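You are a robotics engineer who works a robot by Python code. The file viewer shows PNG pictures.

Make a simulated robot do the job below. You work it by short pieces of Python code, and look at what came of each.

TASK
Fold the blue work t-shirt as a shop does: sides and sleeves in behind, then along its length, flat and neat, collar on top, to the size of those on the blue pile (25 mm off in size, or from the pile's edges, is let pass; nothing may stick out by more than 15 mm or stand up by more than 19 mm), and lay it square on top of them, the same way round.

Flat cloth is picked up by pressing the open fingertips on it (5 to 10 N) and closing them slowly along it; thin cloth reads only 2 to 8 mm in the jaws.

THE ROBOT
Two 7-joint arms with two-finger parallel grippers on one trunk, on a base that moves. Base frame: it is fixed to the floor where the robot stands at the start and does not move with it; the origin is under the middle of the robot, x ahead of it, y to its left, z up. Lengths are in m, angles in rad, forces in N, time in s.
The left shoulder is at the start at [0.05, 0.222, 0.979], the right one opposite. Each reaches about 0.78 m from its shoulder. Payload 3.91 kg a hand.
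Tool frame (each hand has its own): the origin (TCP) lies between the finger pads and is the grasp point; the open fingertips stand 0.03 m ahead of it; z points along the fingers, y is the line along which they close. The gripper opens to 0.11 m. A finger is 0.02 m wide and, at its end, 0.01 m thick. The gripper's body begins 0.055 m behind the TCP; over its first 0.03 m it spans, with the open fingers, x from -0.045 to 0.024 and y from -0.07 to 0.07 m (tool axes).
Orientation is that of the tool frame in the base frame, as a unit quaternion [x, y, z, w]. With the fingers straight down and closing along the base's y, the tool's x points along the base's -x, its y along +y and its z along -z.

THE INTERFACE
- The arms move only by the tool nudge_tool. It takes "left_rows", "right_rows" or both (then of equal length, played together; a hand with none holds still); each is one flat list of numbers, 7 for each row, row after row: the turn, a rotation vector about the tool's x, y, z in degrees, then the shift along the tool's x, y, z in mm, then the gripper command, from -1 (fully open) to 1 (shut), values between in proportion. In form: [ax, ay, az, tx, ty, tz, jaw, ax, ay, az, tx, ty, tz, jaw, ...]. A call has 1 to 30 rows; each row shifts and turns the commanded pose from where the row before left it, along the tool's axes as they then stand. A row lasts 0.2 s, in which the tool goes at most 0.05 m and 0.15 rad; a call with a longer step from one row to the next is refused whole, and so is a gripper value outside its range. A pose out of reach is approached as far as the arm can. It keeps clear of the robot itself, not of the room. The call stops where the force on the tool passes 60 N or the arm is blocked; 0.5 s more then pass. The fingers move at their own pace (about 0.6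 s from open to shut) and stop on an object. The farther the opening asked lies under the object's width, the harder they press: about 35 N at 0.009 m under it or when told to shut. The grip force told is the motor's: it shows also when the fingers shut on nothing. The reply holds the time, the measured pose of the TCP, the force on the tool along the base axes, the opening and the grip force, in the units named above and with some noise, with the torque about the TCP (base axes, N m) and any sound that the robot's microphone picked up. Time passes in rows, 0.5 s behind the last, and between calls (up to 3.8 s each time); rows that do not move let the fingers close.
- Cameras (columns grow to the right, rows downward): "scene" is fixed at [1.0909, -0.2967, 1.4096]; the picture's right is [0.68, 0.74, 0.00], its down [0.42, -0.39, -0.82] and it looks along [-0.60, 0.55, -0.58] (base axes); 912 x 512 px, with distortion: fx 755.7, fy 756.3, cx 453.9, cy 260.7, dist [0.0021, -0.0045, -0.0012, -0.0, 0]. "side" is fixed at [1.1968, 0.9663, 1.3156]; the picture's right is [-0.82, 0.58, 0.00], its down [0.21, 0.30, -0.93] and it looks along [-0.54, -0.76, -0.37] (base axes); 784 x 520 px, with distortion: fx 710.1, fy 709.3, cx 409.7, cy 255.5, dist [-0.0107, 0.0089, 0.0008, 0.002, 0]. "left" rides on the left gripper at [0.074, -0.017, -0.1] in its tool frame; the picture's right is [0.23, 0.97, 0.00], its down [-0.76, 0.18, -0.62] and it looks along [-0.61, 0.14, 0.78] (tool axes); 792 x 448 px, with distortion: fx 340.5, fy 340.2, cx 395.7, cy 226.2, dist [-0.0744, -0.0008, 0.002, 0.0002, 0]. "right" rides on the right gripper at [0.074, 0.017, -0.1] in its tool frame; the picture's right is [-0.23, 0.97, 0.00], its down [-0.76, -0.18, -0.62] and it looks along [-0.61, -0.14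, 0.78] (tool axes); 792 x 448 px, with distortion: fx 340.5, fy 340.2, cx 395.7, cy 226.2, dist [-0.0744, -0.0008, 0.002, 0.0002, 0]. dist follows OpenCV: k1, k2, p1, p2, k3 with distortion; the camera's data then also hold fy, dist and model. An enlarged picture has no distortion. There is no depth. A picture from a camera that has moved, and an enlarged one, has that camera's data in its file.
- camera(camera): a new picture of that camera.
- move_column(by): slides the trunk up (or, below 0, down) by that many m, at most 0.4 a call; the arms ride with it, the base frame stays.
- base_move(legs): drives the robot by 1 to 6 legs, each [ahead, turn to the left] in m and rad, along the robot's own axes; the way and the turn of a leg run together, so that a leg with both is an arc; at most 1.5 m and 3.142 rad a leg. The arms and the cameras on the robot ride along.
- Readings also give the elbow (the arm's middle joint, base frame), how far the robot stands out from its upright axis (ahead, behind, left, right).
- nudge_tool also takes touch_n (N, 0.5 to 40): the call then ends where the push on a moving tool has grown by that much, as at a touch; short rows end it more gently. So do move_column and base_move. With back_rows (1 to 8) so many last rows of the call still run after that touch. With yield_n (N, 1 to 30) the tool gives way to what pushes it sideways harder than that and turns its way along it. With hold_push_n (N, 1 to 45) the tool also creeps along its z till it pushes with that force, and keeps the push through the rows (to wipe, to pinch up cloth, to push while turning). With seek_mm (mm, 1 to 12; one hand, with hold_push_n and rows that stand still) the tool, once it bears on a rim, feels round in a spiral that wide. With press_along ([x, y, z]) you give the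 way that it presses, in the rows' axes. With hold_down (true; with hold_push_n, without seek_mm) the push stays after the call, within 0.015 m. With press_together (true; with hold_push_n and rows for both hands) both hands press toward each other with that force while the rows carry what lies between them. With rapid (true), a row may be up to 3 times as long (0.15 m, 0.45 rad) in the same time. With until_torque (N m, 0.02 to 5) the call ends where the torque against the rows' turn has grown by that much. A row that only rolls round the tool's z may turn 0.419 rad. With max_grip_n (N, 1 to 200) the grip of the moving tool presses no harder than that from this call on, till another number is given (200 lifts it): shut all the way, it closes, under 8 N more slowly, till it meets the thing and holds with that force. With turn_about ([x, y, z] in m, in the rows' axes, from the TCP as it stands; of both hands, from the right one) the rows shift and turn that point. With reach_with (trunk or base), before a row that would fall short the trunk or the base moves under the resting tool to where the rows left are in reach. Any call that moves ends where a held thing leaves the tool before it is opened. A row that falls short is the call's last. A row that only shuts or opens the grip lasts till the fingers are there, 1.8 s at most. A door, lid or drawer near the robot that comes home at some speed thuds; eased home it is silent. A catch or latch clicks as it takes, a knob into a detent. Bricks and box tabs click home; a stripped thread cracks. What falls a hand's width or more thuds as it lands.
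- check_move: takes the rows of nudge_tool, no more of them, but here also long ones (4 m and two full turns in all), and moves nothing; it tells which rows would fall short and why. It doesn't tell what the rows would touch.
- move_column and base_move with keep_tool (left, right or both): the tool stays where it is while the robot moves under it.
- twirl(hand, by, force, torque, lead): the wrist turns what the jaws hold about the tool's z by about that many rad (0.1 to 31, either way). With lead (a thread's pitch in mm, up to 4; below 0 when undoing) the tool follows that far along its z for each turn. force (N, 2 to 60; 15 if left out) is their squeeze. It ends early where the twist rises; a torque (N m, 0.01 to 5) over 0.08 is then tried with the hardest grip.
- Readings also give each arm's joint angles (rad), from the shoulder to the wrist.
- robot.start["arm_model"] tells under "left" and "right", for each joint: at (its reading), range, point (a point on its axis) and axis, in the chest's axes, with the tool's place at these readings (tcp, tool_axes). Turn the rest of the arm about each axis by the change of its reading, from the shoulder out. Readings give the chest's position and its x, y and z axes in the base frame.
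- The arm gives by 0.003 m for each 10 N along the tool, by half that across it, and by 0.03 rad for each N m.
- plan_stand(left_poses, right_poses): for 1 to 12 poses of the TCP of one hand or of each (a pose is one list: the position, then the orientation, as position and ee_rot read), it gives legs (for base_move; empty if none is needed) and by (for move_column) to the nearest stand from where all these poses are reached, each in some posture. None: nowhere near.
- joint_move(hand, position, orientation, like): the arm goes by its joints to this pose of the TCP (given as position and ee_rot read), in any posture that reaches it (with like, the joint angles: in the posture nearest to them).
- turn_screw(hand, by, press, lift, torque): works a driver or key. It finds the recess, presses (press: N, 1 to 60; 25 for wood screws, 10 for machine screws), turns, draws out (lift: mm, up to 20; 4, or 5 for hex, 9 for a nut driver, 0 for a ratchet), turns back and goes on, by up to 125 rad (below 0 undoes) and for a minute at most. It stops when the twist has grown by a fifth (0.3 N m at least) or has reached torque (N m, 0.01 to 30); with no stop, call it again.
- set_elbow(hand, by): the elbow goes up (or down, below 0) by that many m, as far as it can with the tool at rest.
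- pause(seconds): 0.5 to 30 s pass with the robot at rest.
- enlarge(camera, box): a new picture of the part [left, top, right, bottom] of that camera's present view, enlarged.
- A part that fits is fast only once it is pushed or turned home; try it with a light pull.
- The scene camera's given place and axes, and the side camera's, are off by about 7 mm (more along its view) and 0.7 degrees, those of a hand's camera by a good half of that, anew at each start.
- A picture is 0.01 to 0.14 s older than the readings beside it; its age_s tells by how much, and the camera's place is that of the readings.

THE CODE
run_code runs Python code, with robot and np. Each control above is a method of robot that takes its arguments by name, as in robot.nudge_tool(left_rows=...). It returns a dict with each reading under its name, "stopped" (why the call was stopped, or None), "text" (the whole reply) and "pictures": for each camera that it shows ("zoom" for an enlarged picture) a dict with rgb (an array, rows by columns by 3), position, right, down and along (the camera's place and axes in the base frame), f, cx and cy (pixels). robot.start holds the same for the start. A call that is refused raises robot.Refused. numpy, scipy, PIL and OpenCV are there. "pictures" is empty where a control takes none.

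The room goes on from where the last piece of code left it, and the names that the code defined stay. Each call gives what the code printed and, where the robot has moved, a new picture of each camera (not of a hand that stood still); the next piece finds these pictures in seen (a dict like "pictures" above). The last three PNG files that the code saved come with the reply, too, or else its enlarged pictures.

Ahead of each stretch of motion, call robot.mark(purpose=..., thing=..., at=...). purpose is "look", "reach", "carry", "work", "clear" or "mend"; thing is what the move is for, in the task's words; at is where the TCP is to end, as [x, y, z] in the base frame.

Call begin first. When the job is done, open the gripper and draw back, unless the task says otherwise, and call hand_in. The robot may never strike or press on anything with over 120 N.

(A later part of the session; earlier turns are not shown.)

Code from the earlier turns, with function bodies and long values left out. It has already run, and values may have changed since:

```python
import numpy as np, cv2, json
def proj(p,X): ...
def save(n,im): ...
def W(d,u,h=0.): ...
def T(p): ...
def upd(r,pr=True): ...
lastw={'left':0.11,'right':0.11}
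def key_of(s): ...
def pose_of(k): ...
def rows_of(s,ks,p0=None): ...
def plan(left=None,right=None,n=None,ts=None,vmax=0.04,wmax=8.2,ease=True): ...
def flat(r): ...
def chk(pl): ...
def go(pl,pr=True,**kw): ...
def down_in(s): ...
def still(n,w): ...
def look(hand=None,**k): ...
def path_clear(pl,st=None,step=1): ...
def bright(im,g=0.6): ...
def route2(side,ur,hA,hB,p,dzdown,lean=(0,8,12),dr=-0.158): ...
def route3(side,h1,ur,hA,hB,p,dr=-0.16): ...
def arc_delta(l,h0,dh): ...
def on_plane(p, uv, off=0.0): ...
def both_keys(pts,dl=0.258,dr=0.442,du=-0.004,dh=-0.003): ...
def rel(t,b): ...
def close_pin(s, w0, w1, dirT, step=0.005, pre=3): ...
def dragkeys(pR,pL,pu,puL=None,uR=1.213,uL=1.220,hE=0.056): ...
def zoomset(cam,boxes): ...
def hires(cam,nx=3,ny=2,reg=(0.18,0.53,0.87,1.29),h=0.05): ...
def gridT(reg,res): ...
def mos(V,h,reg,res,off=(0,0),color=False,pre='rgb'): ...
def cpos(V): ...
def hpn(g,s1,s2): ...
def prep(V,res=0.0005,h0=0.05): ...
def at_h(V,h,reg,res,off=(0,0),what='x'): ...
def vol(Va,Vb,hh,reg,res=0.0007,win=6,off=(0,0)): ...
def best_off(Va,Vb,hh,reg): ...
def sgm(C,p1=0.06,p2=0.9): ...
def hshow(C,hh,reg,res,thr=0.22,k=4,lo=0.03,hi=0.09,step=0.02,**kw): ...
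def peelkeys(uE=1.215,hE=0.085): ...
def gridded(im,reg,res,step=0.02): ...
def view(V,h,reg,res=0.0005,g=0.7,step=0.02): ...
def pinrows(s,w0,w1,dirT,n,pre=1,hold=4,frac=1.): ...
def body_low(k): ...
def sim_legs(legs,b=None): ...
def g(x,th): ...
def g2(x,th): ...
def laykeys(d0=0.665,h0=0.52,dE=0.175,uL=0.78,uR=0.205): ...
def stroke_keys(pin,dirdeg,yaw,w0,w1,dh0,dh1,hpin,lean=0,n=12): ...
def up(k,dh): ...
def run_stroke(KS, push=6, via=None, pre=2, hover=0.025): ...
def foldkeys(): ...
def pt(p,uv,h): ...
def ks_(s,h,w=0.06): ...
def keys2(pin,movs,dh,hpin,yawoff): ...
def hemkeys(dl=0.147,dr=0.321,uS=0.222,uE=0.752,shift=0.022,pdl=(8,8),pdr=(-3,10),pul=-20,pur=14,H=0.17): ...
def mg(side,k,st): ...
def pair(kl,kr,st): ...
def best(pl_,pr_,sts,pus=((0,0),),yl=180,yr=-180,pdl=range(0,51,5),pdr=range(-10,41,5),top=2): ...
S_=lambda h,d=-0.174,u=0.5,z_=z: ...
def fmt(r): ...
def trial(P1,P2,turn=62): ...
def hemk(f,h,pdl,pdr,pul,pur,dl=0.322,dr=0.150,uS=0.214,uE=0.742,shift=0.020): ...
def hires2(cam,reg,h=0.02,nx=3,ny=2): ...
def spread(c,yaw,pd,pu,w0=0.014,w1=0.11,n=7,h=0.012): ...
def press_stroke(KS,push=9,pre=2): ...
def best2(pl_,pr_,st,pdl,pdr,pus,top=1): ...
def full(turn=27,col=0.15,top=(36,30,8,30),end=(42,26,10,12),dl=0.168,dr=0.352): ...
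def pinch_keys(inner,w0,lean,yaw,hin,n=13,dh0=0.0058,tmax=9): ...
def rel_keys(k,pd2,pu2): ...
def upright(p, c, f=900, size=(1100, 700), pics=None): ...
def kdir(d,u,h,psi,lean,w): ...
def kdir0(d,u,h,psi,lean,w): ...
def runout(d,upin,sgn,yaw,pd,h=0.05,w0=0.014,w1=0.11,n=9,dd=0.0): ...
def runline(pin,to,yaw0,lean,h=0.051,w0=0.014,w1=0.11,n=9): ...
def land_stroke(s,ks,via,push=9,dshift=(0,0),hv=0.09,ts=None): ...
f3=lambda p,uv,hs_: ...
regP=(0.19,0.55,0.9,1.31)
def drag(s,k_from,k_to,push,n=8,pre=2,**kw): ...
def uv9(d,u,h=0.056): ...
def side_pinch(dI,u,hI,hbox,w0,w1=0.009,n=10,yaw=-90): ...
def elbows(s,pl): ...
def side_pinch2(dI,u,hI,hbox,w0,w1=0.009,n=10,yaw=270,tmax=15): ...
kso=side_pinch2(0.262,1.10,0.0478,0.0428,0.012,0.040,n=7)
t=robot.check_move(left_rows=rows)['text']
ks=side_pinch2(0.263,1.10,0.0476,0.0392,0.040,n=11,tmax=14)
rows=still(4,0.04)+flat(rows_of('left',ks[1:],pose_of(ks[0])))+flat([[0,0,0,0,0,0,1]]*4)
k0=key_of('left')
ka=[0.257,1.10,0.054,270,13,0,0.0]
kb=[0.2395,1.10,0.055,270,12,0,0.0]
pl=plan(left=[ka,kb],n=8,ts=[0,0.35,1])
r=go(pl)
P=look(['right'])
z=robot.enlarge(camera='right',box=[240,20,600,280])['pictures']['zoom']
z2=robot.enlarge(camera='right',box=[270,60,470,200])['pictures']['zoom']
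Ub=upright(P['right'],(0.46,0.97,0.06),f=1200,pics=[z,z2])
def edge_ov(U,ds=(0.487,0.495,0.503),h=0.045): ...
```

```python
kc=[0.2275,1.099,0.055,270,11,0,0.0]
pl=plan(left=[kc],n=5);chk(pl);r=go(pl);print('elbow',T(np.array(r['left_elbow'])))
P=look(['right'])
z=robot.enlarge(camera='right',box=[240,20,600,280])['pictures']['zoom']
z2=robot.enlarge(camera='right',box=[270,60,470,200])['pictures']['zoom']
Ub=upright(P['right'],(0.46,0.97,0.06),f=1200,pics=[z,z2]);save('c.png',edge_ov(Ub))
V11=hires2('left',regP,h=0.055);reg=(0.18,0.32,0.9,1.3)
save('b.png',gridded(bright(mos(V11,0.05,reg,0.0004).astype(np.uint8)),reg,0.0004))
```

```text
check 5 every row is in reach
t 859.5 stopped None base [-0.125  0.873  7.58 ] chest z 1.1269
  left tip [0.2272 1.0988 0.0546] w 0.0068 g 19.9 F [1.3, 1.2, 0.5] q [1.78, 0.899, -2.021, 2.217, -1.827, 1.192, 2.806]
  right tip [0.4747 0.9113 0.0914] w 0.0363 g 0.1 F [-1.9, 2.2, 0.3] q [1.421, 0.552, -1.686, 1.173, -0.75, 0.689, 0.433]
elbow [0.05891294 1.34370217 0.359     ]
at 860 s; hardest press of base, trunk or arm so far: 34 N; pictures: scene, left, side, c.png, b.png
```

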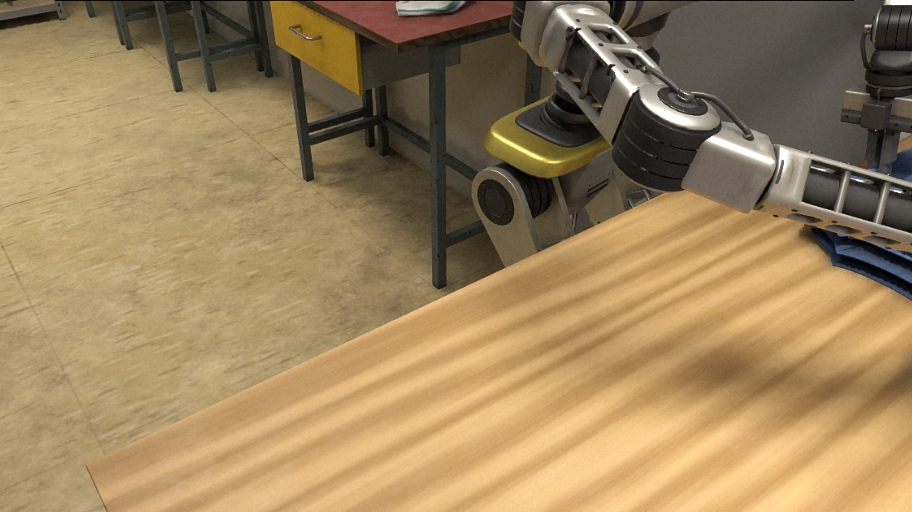

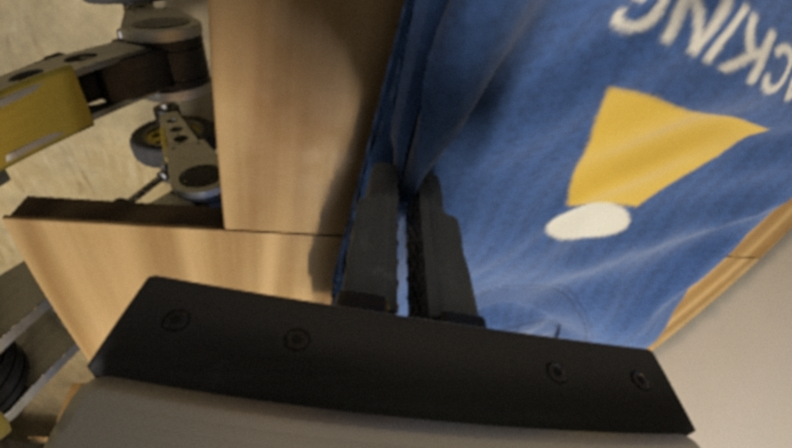

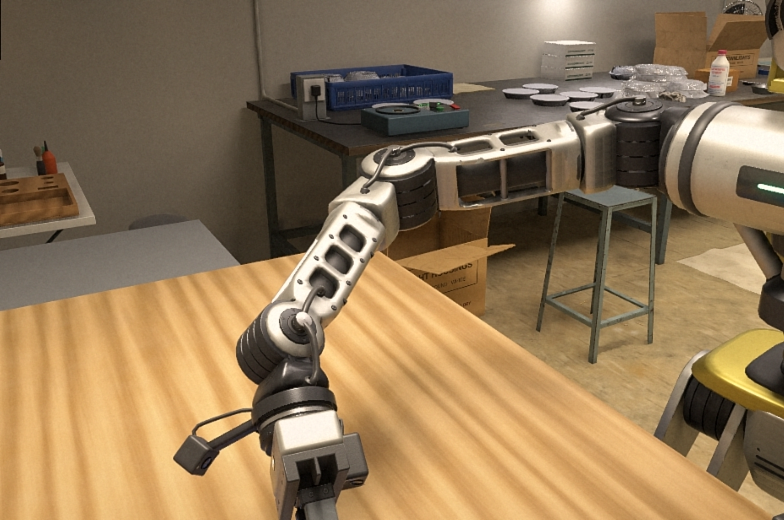

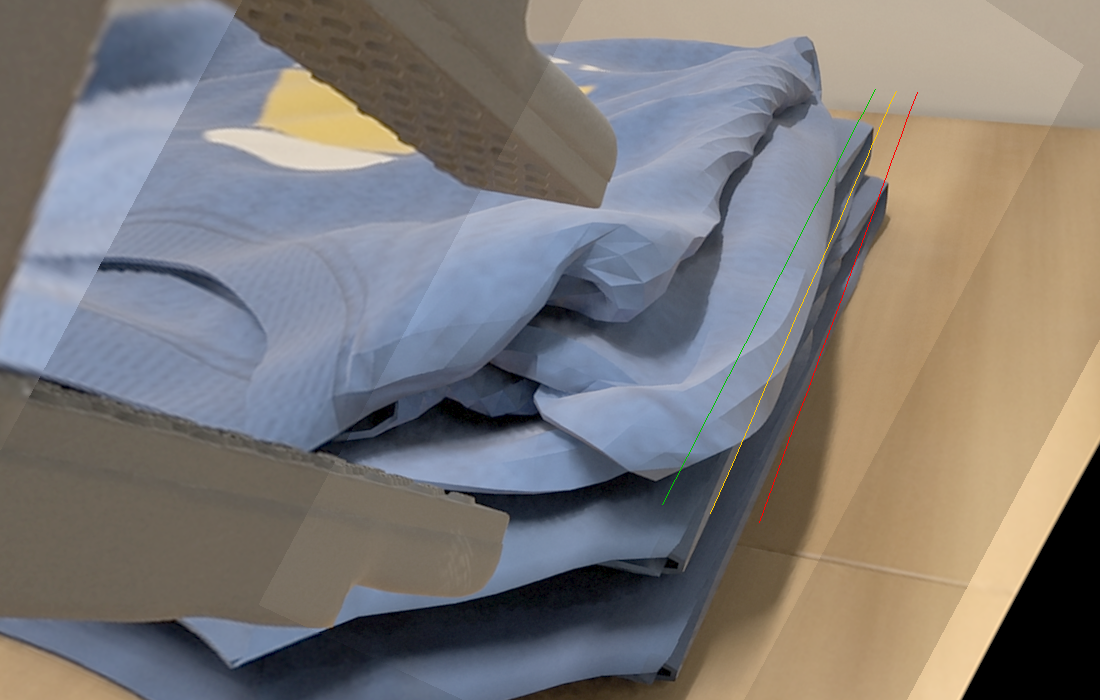

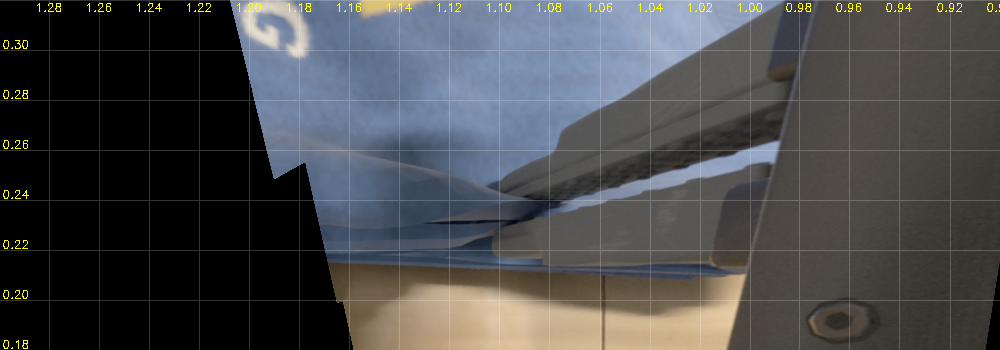

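```python
k3=[0.2315,1.099,0.0495,270,11,0,0.0]
pl=plan(left=[k3],n=3);r=go(pl,pr=False)
k4=[0.2240,1.099,0.0505,270,9,0,0.022];k5=[0.207,1.099,0.0535,270,6,0,0.026];k6=[0.225,1.10,0.11,265,3,0,0.06]
robot.mark(purpose='clear',thing='near side of the blue work t-shirt',at=[float(x) for x in pose_of(k6)[0]])
p2=plan(left=[k4,k5,k6],n=13,ts=[0,0.3,0.6,1],ease=False);chk(p2);print(elbows('left',p2)[::3])
r=go(p2);print('elbow',T(np.array(r['left_elbow'])))
V11=hires2('left',regP,h=0.055);reg=(0.18,0.32,0.9,1.3)
save('b.png',gridded(bright(mos(V11,0.05,reg,0.0004).astype(np.uint8)),reg,0.0004));print(T(np.array(V11['base']['position'])))
P=look(['right'])
z=robot.enlarge(camera='right',box=[240,20,600,280])['pictures']['zoom']
z2=robot.enlarge(camera='right',box=[270,60,470,200])['pictures']['zoom']
Ub=upright(P['right'],(0.46,0.97,0.06),f=1200,pics=[z,z2]);save('c.png',edge_ov(Ub))
```

```text
check 13 every row is in reach
[[0.053 1.351 0.294]
 [0.042 1.346 0.244]
 [0.045 1.352 0.271]
 [0.05  1.351 0.279]
 [0.064 1.345 0.302]]
t 863.7 stopped None base [-0.125  0.873  7.58 ] chest z 1.1262
  left tip [0.2247 1.0999 0.1092] w 0.0595 g 0.0 F [-0.1, 2.3, 0.1] q [1.895, 0.878, -1.934, 2.129, -1.501, 1.339, 2.569]
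  right tip [0.4746 0.9113 0.0914] w 0.0363 g 0.0 F [-1.3, 2.1, 0.5] q [1.422, 0.552, -1.686, 1.173, -0.75, 0.689, 0.435]
elbow [0.05829808 1.33962517 0.384     ]
[0.20559738 1.17640024 0.2385    ]
at 864 s; hardest press of base, trunk or arm so far: 34 N; pictures: scene, left, side, b.png, c.png
```

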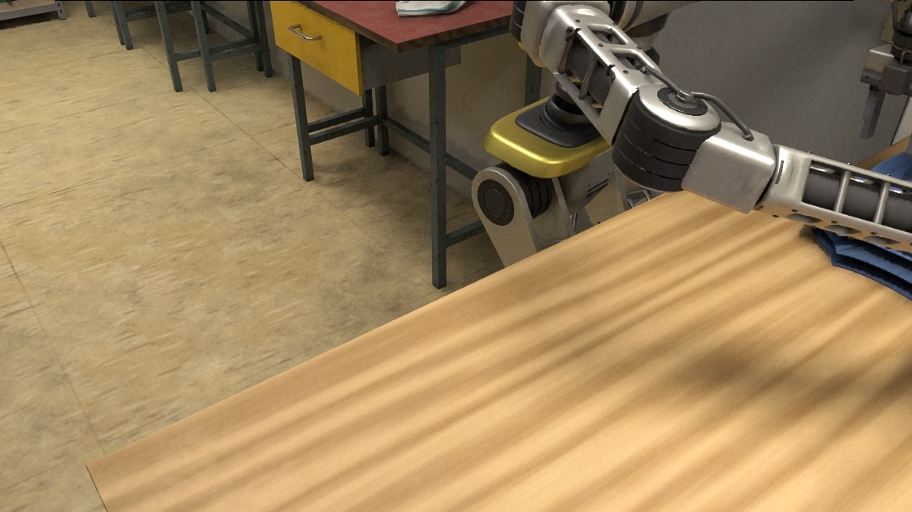

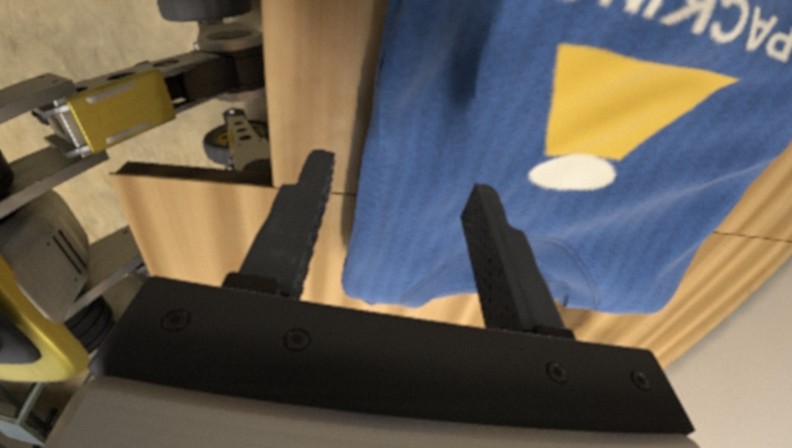

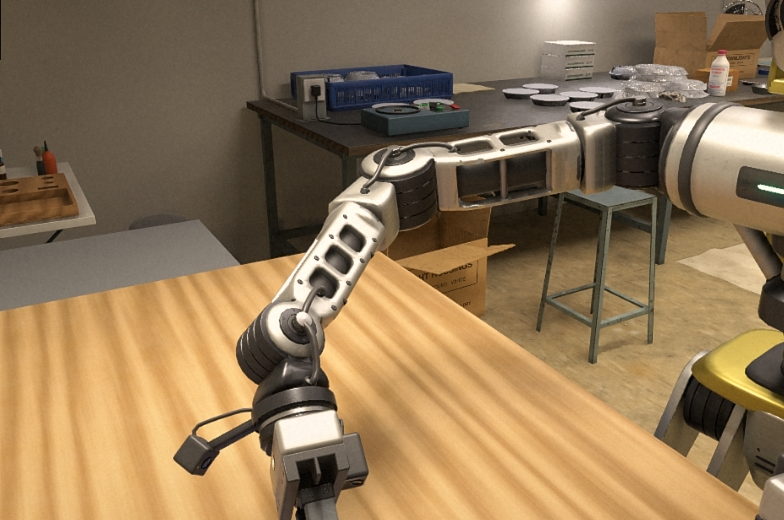

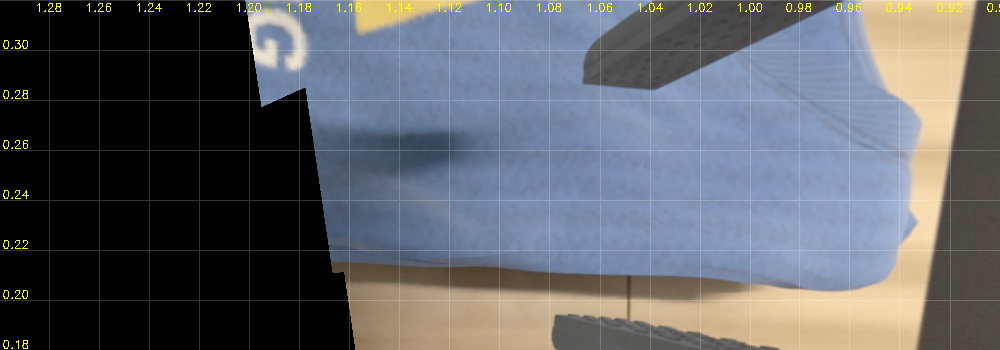

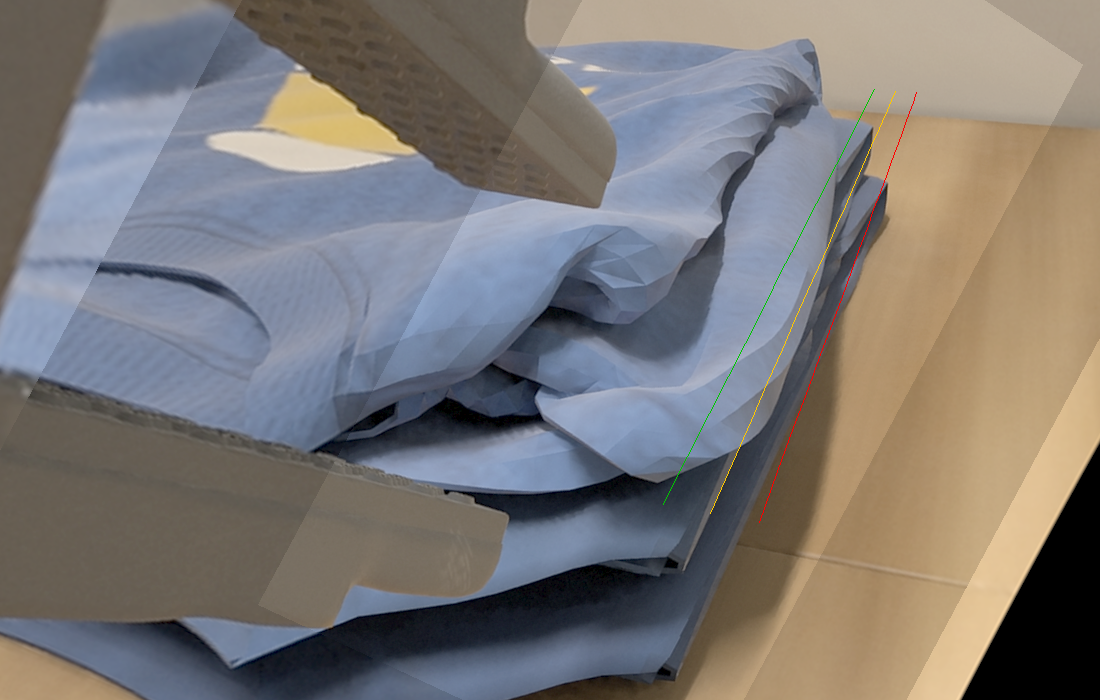

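```python
import inspect
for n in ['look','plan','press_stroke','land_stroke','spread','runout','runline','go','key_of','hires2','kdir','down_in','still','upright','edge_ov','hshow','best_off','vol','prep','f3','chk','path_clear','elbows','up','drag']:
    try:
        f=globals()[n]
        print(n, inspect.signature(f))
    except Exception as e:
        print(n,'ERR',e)
print(key_of('left'),key_of('right'))
P=look(['left','right','scene','side'])
print(type(P))
```

```text
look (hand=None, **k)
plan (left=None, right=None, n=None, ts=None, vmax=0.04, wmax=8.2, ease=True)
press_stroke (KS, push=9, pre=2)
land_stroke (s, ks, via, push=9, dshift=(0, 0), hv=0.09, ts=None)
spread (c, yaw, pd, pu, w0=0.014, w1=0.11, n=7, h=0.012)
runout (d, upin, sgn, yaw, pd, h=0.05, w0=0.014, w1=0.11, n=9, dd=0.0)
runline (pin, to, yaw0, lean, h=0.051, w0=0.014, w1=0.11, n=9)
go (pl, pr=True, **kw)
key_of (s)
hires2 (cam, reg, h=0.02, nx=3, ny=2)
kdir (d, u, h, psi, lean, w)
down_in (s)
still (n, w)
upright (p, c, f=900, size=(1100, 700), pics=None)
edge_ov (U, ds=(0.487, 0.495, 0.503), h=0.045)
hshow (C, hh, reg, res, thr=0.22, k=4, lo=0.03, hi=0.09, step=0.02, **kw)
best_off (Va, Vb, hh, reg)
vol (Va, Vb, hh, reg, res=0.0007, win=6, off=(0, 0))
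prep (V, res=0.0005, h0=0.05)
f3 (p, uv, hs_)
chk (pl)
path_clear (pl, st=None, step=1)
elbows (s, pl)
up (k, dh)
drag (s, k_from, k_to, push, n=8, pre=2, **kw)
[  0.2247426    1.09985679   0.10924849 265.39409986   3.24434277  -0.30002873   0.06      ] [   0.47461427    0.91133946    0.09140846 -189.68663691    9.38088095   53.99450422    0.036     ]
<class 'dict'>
at 864 s; hardest press of base, trunk or arm so far: 34 N; pictures: none, as the robot has not moved
```

```python
save(bright(P['left']['rgb']),'l.png') if False else None
```

```text
at 864 s; hardest press of base, trunk or arm so far: 34 N; pictures: none, as the robot has not moved
```

```python
save('l.png',bright(P['left']['rgb']))
U=upright(P['right'],(0.44,1.1,0.06),f=700,size=(1100,600));save('r.png',edge_ov(U))
z=robot.enlarge(camera='scene',box=[790,170,912,290])['pictures']['zoom'];save('s.png',bright(z['rgb']))
```

```text
at 864 s; hardest press of base, trunk or arm so far: 34 N; pictures: l.png, r.png, s.png
```

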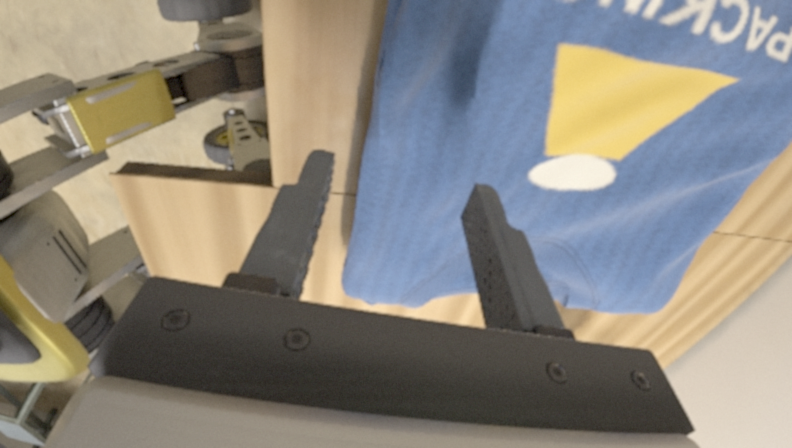

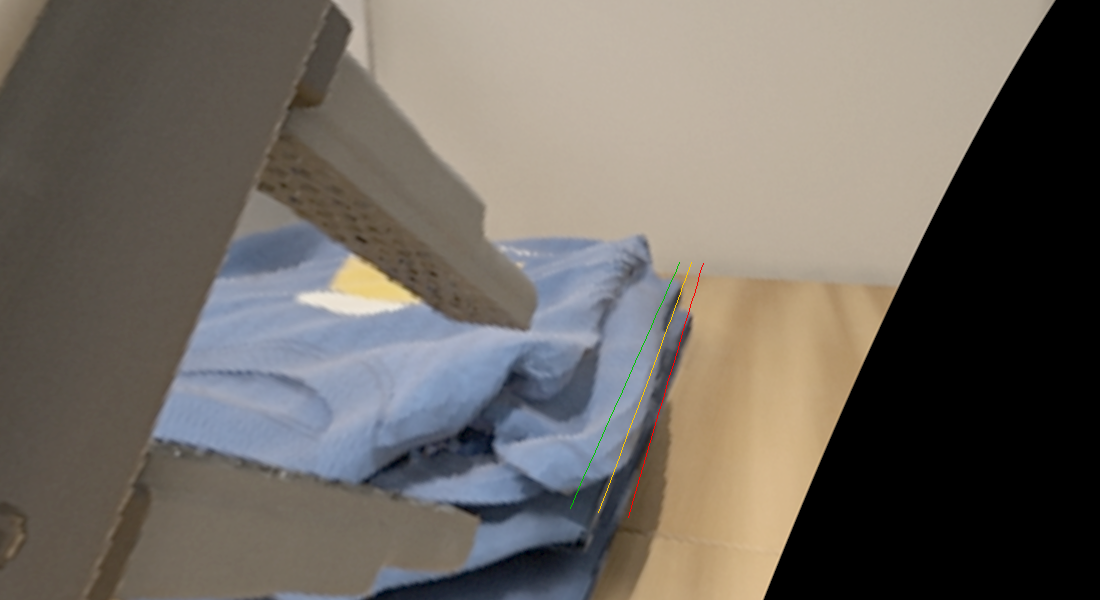

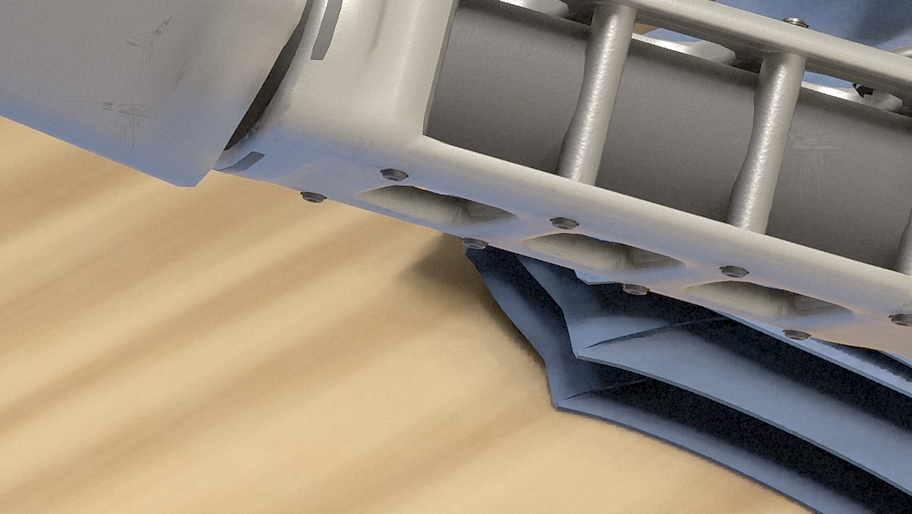

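```python
p=P['right']
print(T(p['position']))
g=np.array([W(d,u,h) for d in(0.36,0.52) for u in (0.94,1.28) for h in (0.03,0.09)]);uv=proj(p,g);print(uv.round())
x0,y0=np.maximum(uv.min(0),0);x1,y1=np.minimum(uv.max(0),[792,448])
zs=[]
for xa,xb in ((x0,(x0+x1)/2+10),((x0+x1)/2-10,x1)):
    for ya,yb in ((y0,(y0+y1)/2+10),((y0+y1)/2-10,y1)):
        zs.append(robot.enlarge(camera='right',box=[int(xa),int(ya),int(xb),int(yb)])['pictures']['zoom'])
U=upright(p,(0.45,1.05,0.06),f=1400,size=(1200,700),pics=zs);save('r.png',edge_ov(U))
```

```text
[0.52680753 0.7848873  0.1524    ]
[[492. 272.]
 [429. 321.]
 [328. 188.]
 [293. 207.]
 [434.  36.]
 [333.  76.]
 [280.  85.]
 [238. 102.]]
at 864 s; hardest press of base, trunk or arm so far: 34 N; pictures: r.png
```

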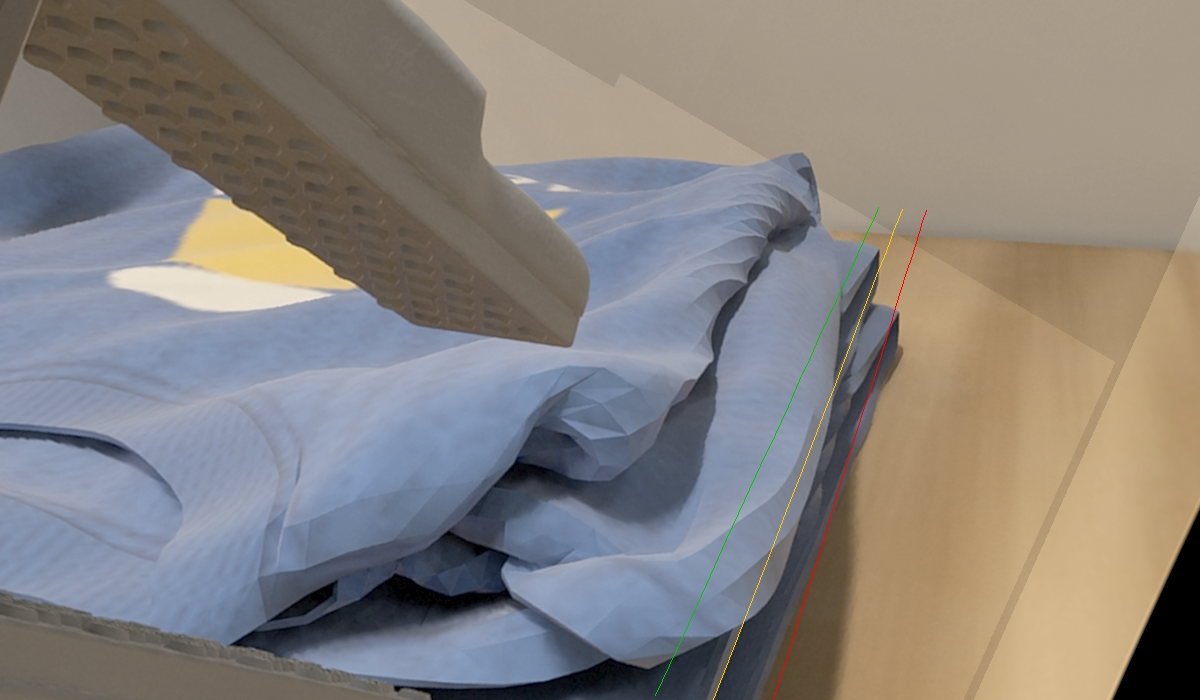

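```python
for uv in [(803,155),(812,205),(770,235),(745,275),(715,325),(712,362),(690,388),(655,440),(600,478),(590,368),(520,465),(262,580),(835,300),(838,380),(800,520),(770,595),(655,665),(505,570),(680,550)]:
    print(uv,f3(U,uv,[0.05,0.06,0.07,0.08]))
save('l.png',bright(P['left']['rgb']))
V=hires2('left',(0.19,0.55,0.9,1.31),h=0.06)
reg=(0.17,0.55,0.9,1.31)
save('o.png',gridded(bright(mos(V,0.062,reg,0.0004).astype(np.uint8)),reg,0.0004))
```

```text
(803, 155) [(0.451, 1.334, 0.05), (0.459, 1.28, 0.06), (0.466, 1.227, 0.07), (0.473, 1.173, 0.08)]
(812, 205) [(0.467, 1.245, 0.05), (0.473, 1.2, 0.06), (0.479, 1.155, 0.07), (0.485, 1.11, 0.08)]
(770, 235) [(0.461, 1.199, 0.05), (0.467, 1.159, 0.06), (0.474, 1.118, 0.07), (0.48, 1.078, 0.08)]
(745, 275) [(0.462, 1.152, 0.05), (0.468, 1.116, 0.06), (0.474, 1.08, 0.07), (0.481, 1.044, 0.08)]
(715, 325) [(0.463, 1.105, 0.05), (0.469, 1.074, 0.06), (0.476, 1.042, 0.07), (0.482, 1.011, 0.08)]
(712, 362) [(0.468, 1.077, 0.05), (0.474, 1.049, 0.06), (0.48, 1.02, 0.07), (0.485, 0.992, 0.08)]
(690, 388) [(0.467, 1.06, 0.05), (0.473, 1.033, 0.06), (0.479, 1.006, 0.07), (0.485, 0.979, 0.08)]
(655, 440) [(0.467, 1.029, 0.05), (0.473, 1.005, 0.06), (0.479, 0.981, 0.07), (0.485, 0.958, 0.08)]
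(600, 478) [(0.462, 1.009, 0.05), (0.468, 0.987, 0.06), (0.475, 0.965, 0.07), (0.481, 0.943, 0.08)]
(590, 368) [(0.443, 1.066, 0.05), (0.451, 1.038, 0.06), (0.459, 1.011, 0.07), (0.468, 0.984, 0.08)]
(520, 465) [(0.446, 1.01, 0.05), (0.454, 0.988, 0.06), (0.462, 0.966, 0.07), (0.47, 0.944, 0.08)]
(262, 580) [(0.423, 0.957, 0.05), (0.433, 0.94, 0.06), (0.443, 0.923, 0.07), (0.453, 0.906, 0.08)]
(835, 300) [(0.489, 1.135, 0.05), (0.492, 1.1, 0.06), (0.496, 1.066, 0.07), (0.5, 1.032, 0.08)]
(838, 380) [(0.497, 1.073, 0.05), (0.5, 1.045, 0.06), (0.503, 1.017, 0.07), (0.506, 0.989, 0.08)]
(800, 520) [(0.499, 1.001, 0.05), (0.502, 0.98, 0.06), (0.505, 0.959, 0.07), (0.507, 0.938, 0.08)]
(770, 595) [(0.499, 0.974, 0.05), (0.502, 0.955, 0.06), (0.504, 0.937, 0.07), (0.507, 0.918, 0.08)]
(655, 665) [(0.487, 0.95, 0.05), (0.491, 0.933, 0.06), (0.495, 0.917, 0.07), (0.499, 0.901, 0.08)]
(505, 570) [(0.458, 0.97, 0.05), (0.464, 0.952, 0.06), (0.471, 0.934, 0.07), (0.478, 0.916, 0.08)]
(680, 550) [(0.482, 0.985, 0.05), (0.487, 0.965, 0.06), (0.491, 0.946, 0.07), (0.495, 0.926, 0.08)]
at 864 s; hardest press of base, trunk or arm so far: 34 N; pictures: l.png, o.png
```

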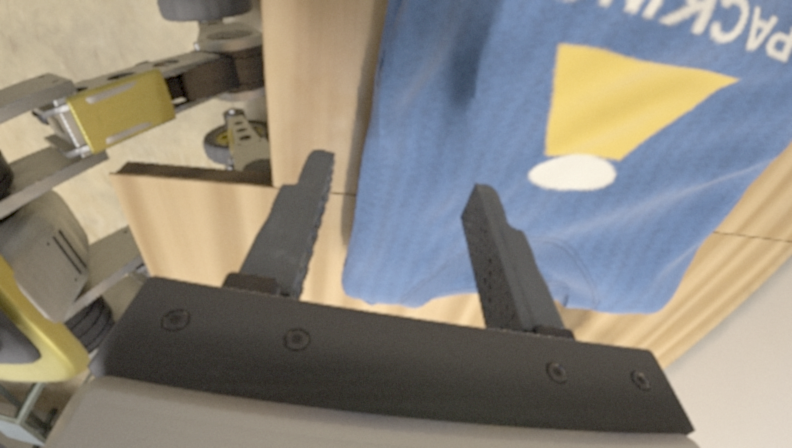

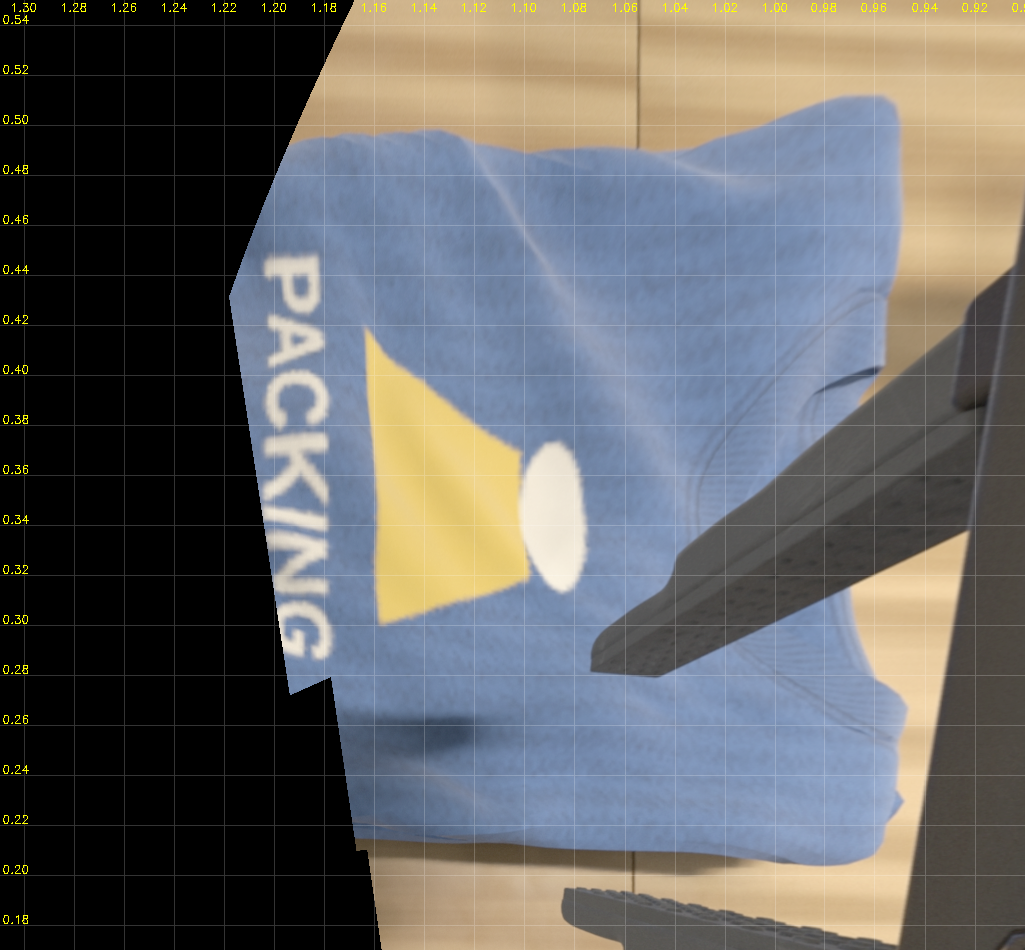

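```python
ksA=runout(0.456,1.248,-1,180,10,dd=0.012)
print(np.round(ksA,3)[[0,-1]])
kh=list(ksA[0]);kh[2]=0.095
kR=kdir(0.478,0.865,0.10,-10,55,0.11)
pl=plan(left=[[0.33,1.18,0.125,222,7,0,0.03],kh],right=[kR])
chk(pl);print(path_clear(pl));print(elbows('left',pl))
```

```text
[[  0.456   1.236   0.05  180.     10.      0.      0.014]
 [  0.462   1.188   0.05  180.     10.      0.      0.11 ]]
check 14 every row is in reach
('margins', 0.55, 0.99, 'D', np.float64(0.54), np.float64(0.507), [0.241, 0.244, 0.248, 0.253, 0.258, 0.265, 0.272, 0.28, 0.287, 0.292, 0.296, 0.301, 0.304, 0.308], (0.241, 'body-body'))
[[0.058 1.337 0.404]
 [0.055 1.339 0.405]
 [0.054 1.34  0.405]
 [0.053 1.347 0.381]
 [0.056 1.35  0.358]
 [0.059 1.343 0.38 ]
 [0.065 1.34  0.378]
 [0.073 1.338 0.354]
 [0.083 1.327 0.37 ]
 [0.094 1.319 0.365]
 [0.105 1.309 0.359]
 [0.115 1.301 0.338]
 [0.126 1.288 0.347]
 [0.134 1.278 0.342]]
at 864 s; hardest press of base, trunk or arm so far: 34 N; pictures: scene, side
```

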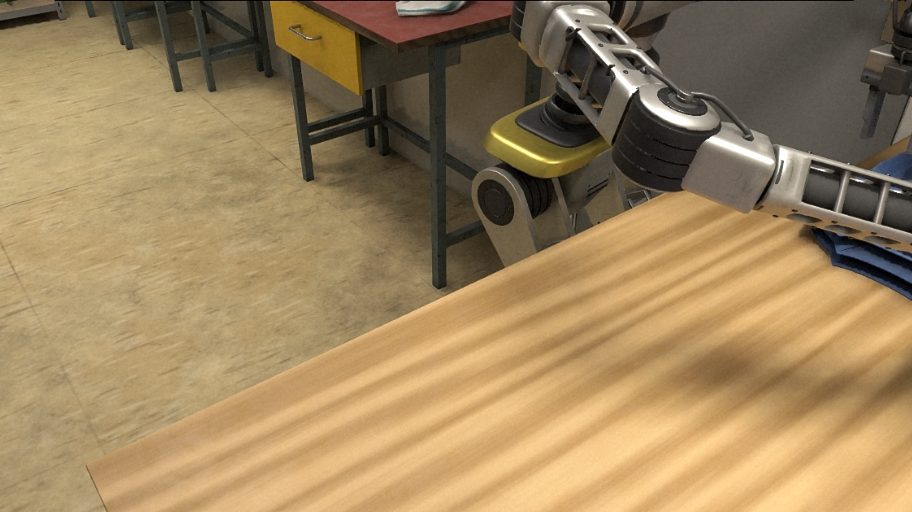

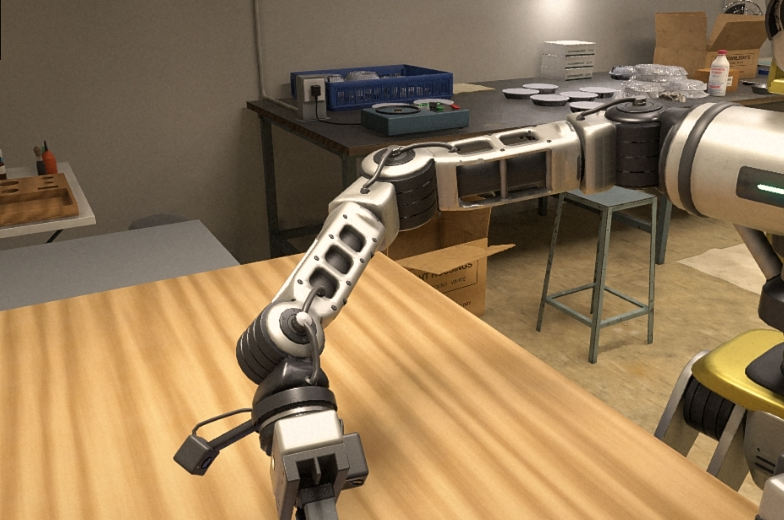

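```python
robot.mark(purpose='reach',thing='far side of the blue work t-shirt, to press it flat',at=[float(x) for x in pose_of(kh)[0]])
r=go(pl)
P=look(['left','right'])
def rview(c=(0.45,1.05,0.06),f=1400,size=(1200,700),box=((0.34,0.52),(0.94,1.28),(0.03,0.09)),cam='right'):
    p=robot.camera(camera=cam)['pictures'][cam]
    g=np.array([W(d,u,h) for d in box[0] for u in box[1] for h in box[2]]);uv=proj(p,g)
    x0,y0=np.maximum(uv.min(0),0);x1,y1=np.minimum(uv.max(0),[792,448]);zs=[]
    for xa,xb in ((x0,(x0+x1)/2+10),((x0+x1)/2-10,x1)):
        for ya,yb in ((y0,(y0+y1)/2+10),((y0+y1)/2-10,y1)):
            zs.append(robot.enlarge(camera=cam,box=[int(xa),int(ya),int(xb),int(yb)])['pictures']['zoom'])
    return upright(p,c,f=f,size=size,pics=zs)
U0=rview(f=1600);save('r.png',edge_ov(U0))
V=hires2('left',(0.19,0.55,0.9,1.31),h=0.06)
reg=(0.30,0.55,1.0,1.33)
save('o.png',gridded(bright(mos(V,0.068,reg,0.0004).astype(np.uint8)),reg,0.0004))
```

```text
t 867.1 stopped None base [-0.125  0.873  7.58 ] chest z 1.1278
  left tip [0.4562 1.236  0.0952] w 0.013 g 0.0 F [-1.8, 1.1, 0.0] q [1.648, 0.565, -1.812, 0.92, -1.433, 1.281, 0.208]
  right tip [0.4777 0.8649 0.1004] w 0.11 g 0.0 F [-0.2, 3.7, 1.2] q [1.421, 0.658, -1.656, 1.203, -0.735, 0.757, 0.382]
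at 867 s; hardest press of base, trunk or arm so far: 34 N; pictures: scene, right, left, side, r.png, o.png
```

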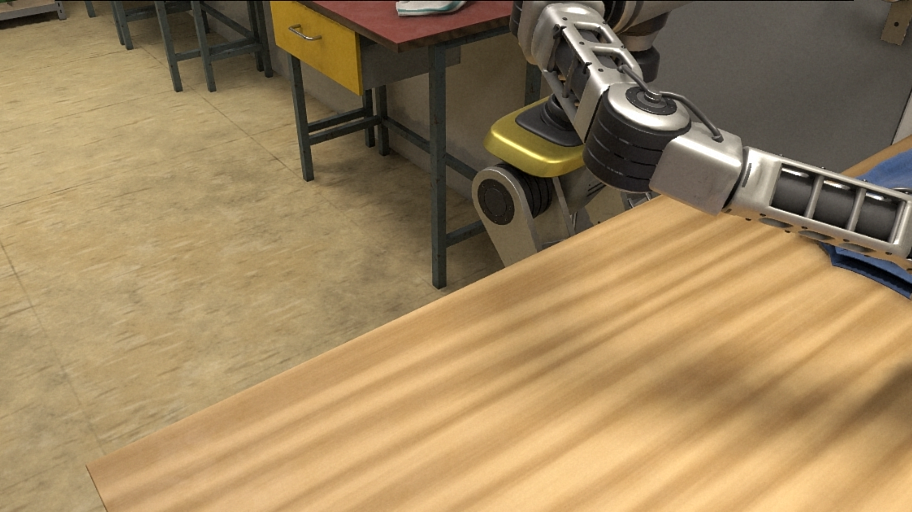

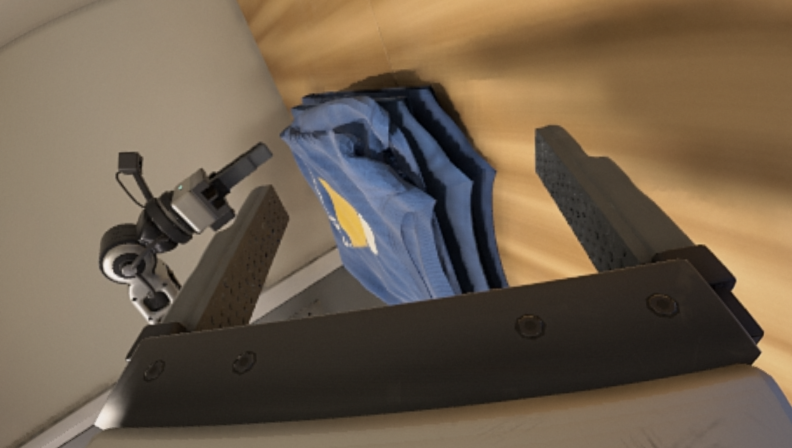

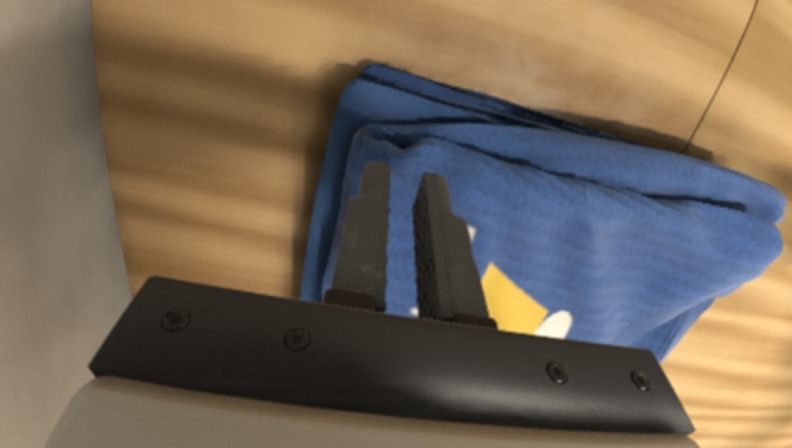

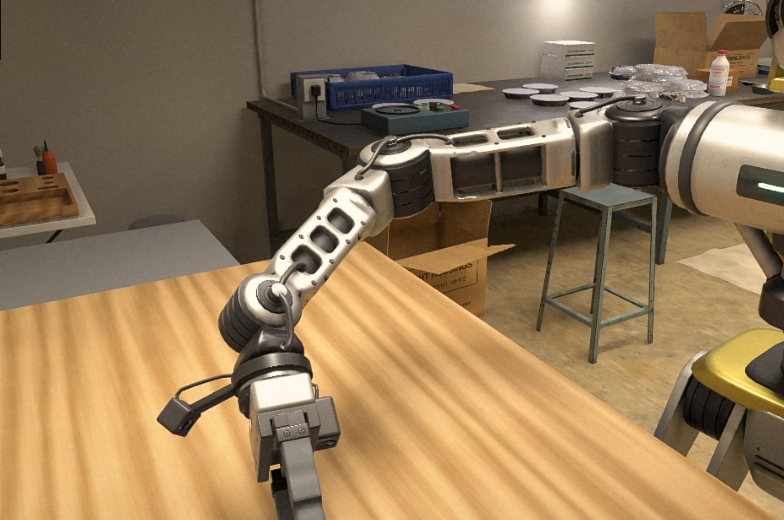

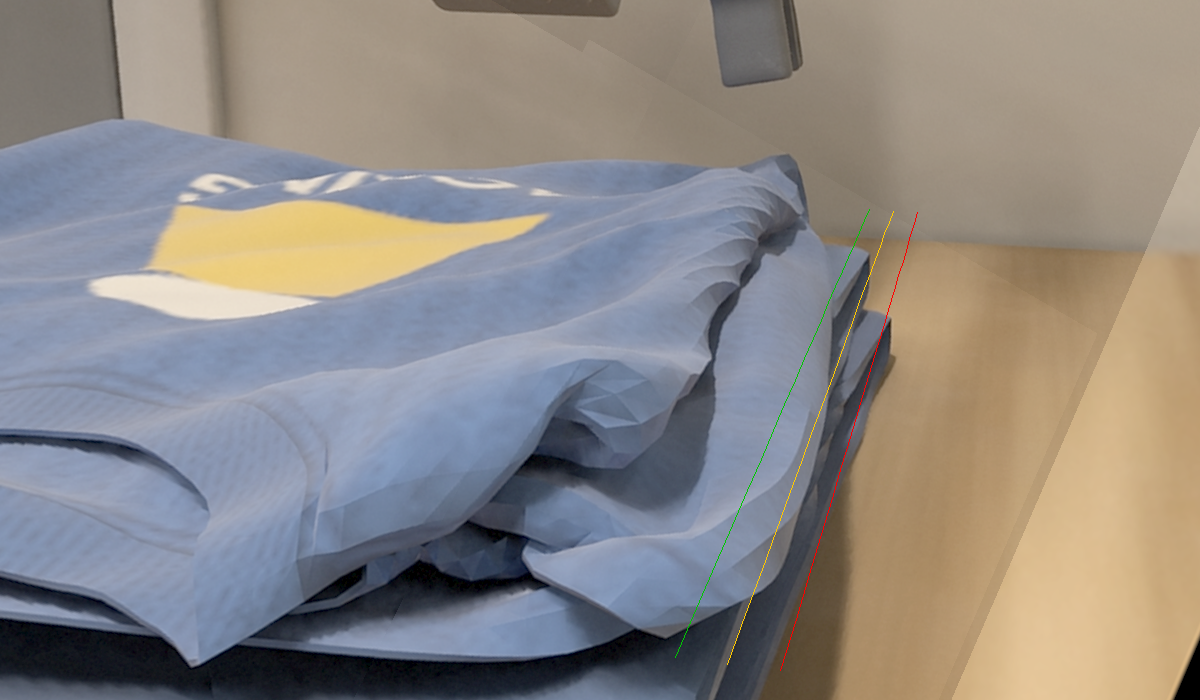

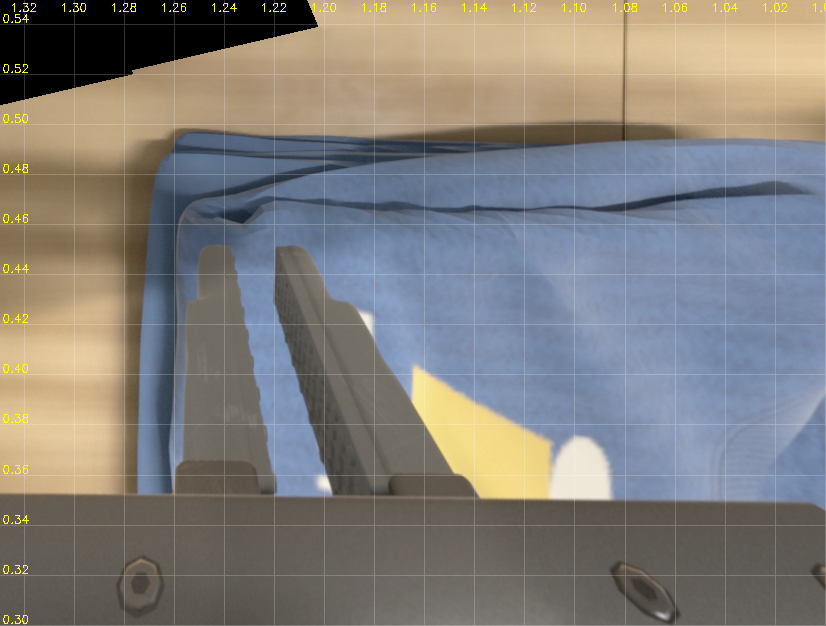

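```python
ksA=runout(0.455,1.247,-1,180,10,dd=0.012)
robot.mark(purpose='work',thing='press the far side of the blue work t-shirt flat',at=[float(x) for x in pose_of(ksA[-1])[0]])
r=press_stroke({'left':ksA},push=9)
U1=rview(f=1600);save('r.png',edge_ov(U1))
```

```text
t 871.0 stopped None base [-0.125  0.873  7.58 ] chest z 1.1278
  left tip [0.4616 1.1898 0.0485] w 0.1094 g 0.0 F [-2.7, 7.1, 8.2] q [1.564, 0.48, -1.82, 0.923, -1.475, 1.199, 0.316]
  right tip [0.4771 0.8651 0.1009] w 0.11 g 0.1 F [-0.4, 3.5, 1.1] q [1.421, 0.658, -1.656, 1.203, -0.735, 0.757, 0.382]
at 871 s; hardest press of base, trunk or arm so far: 34 N; pictures: scene, left, side, r.png
```

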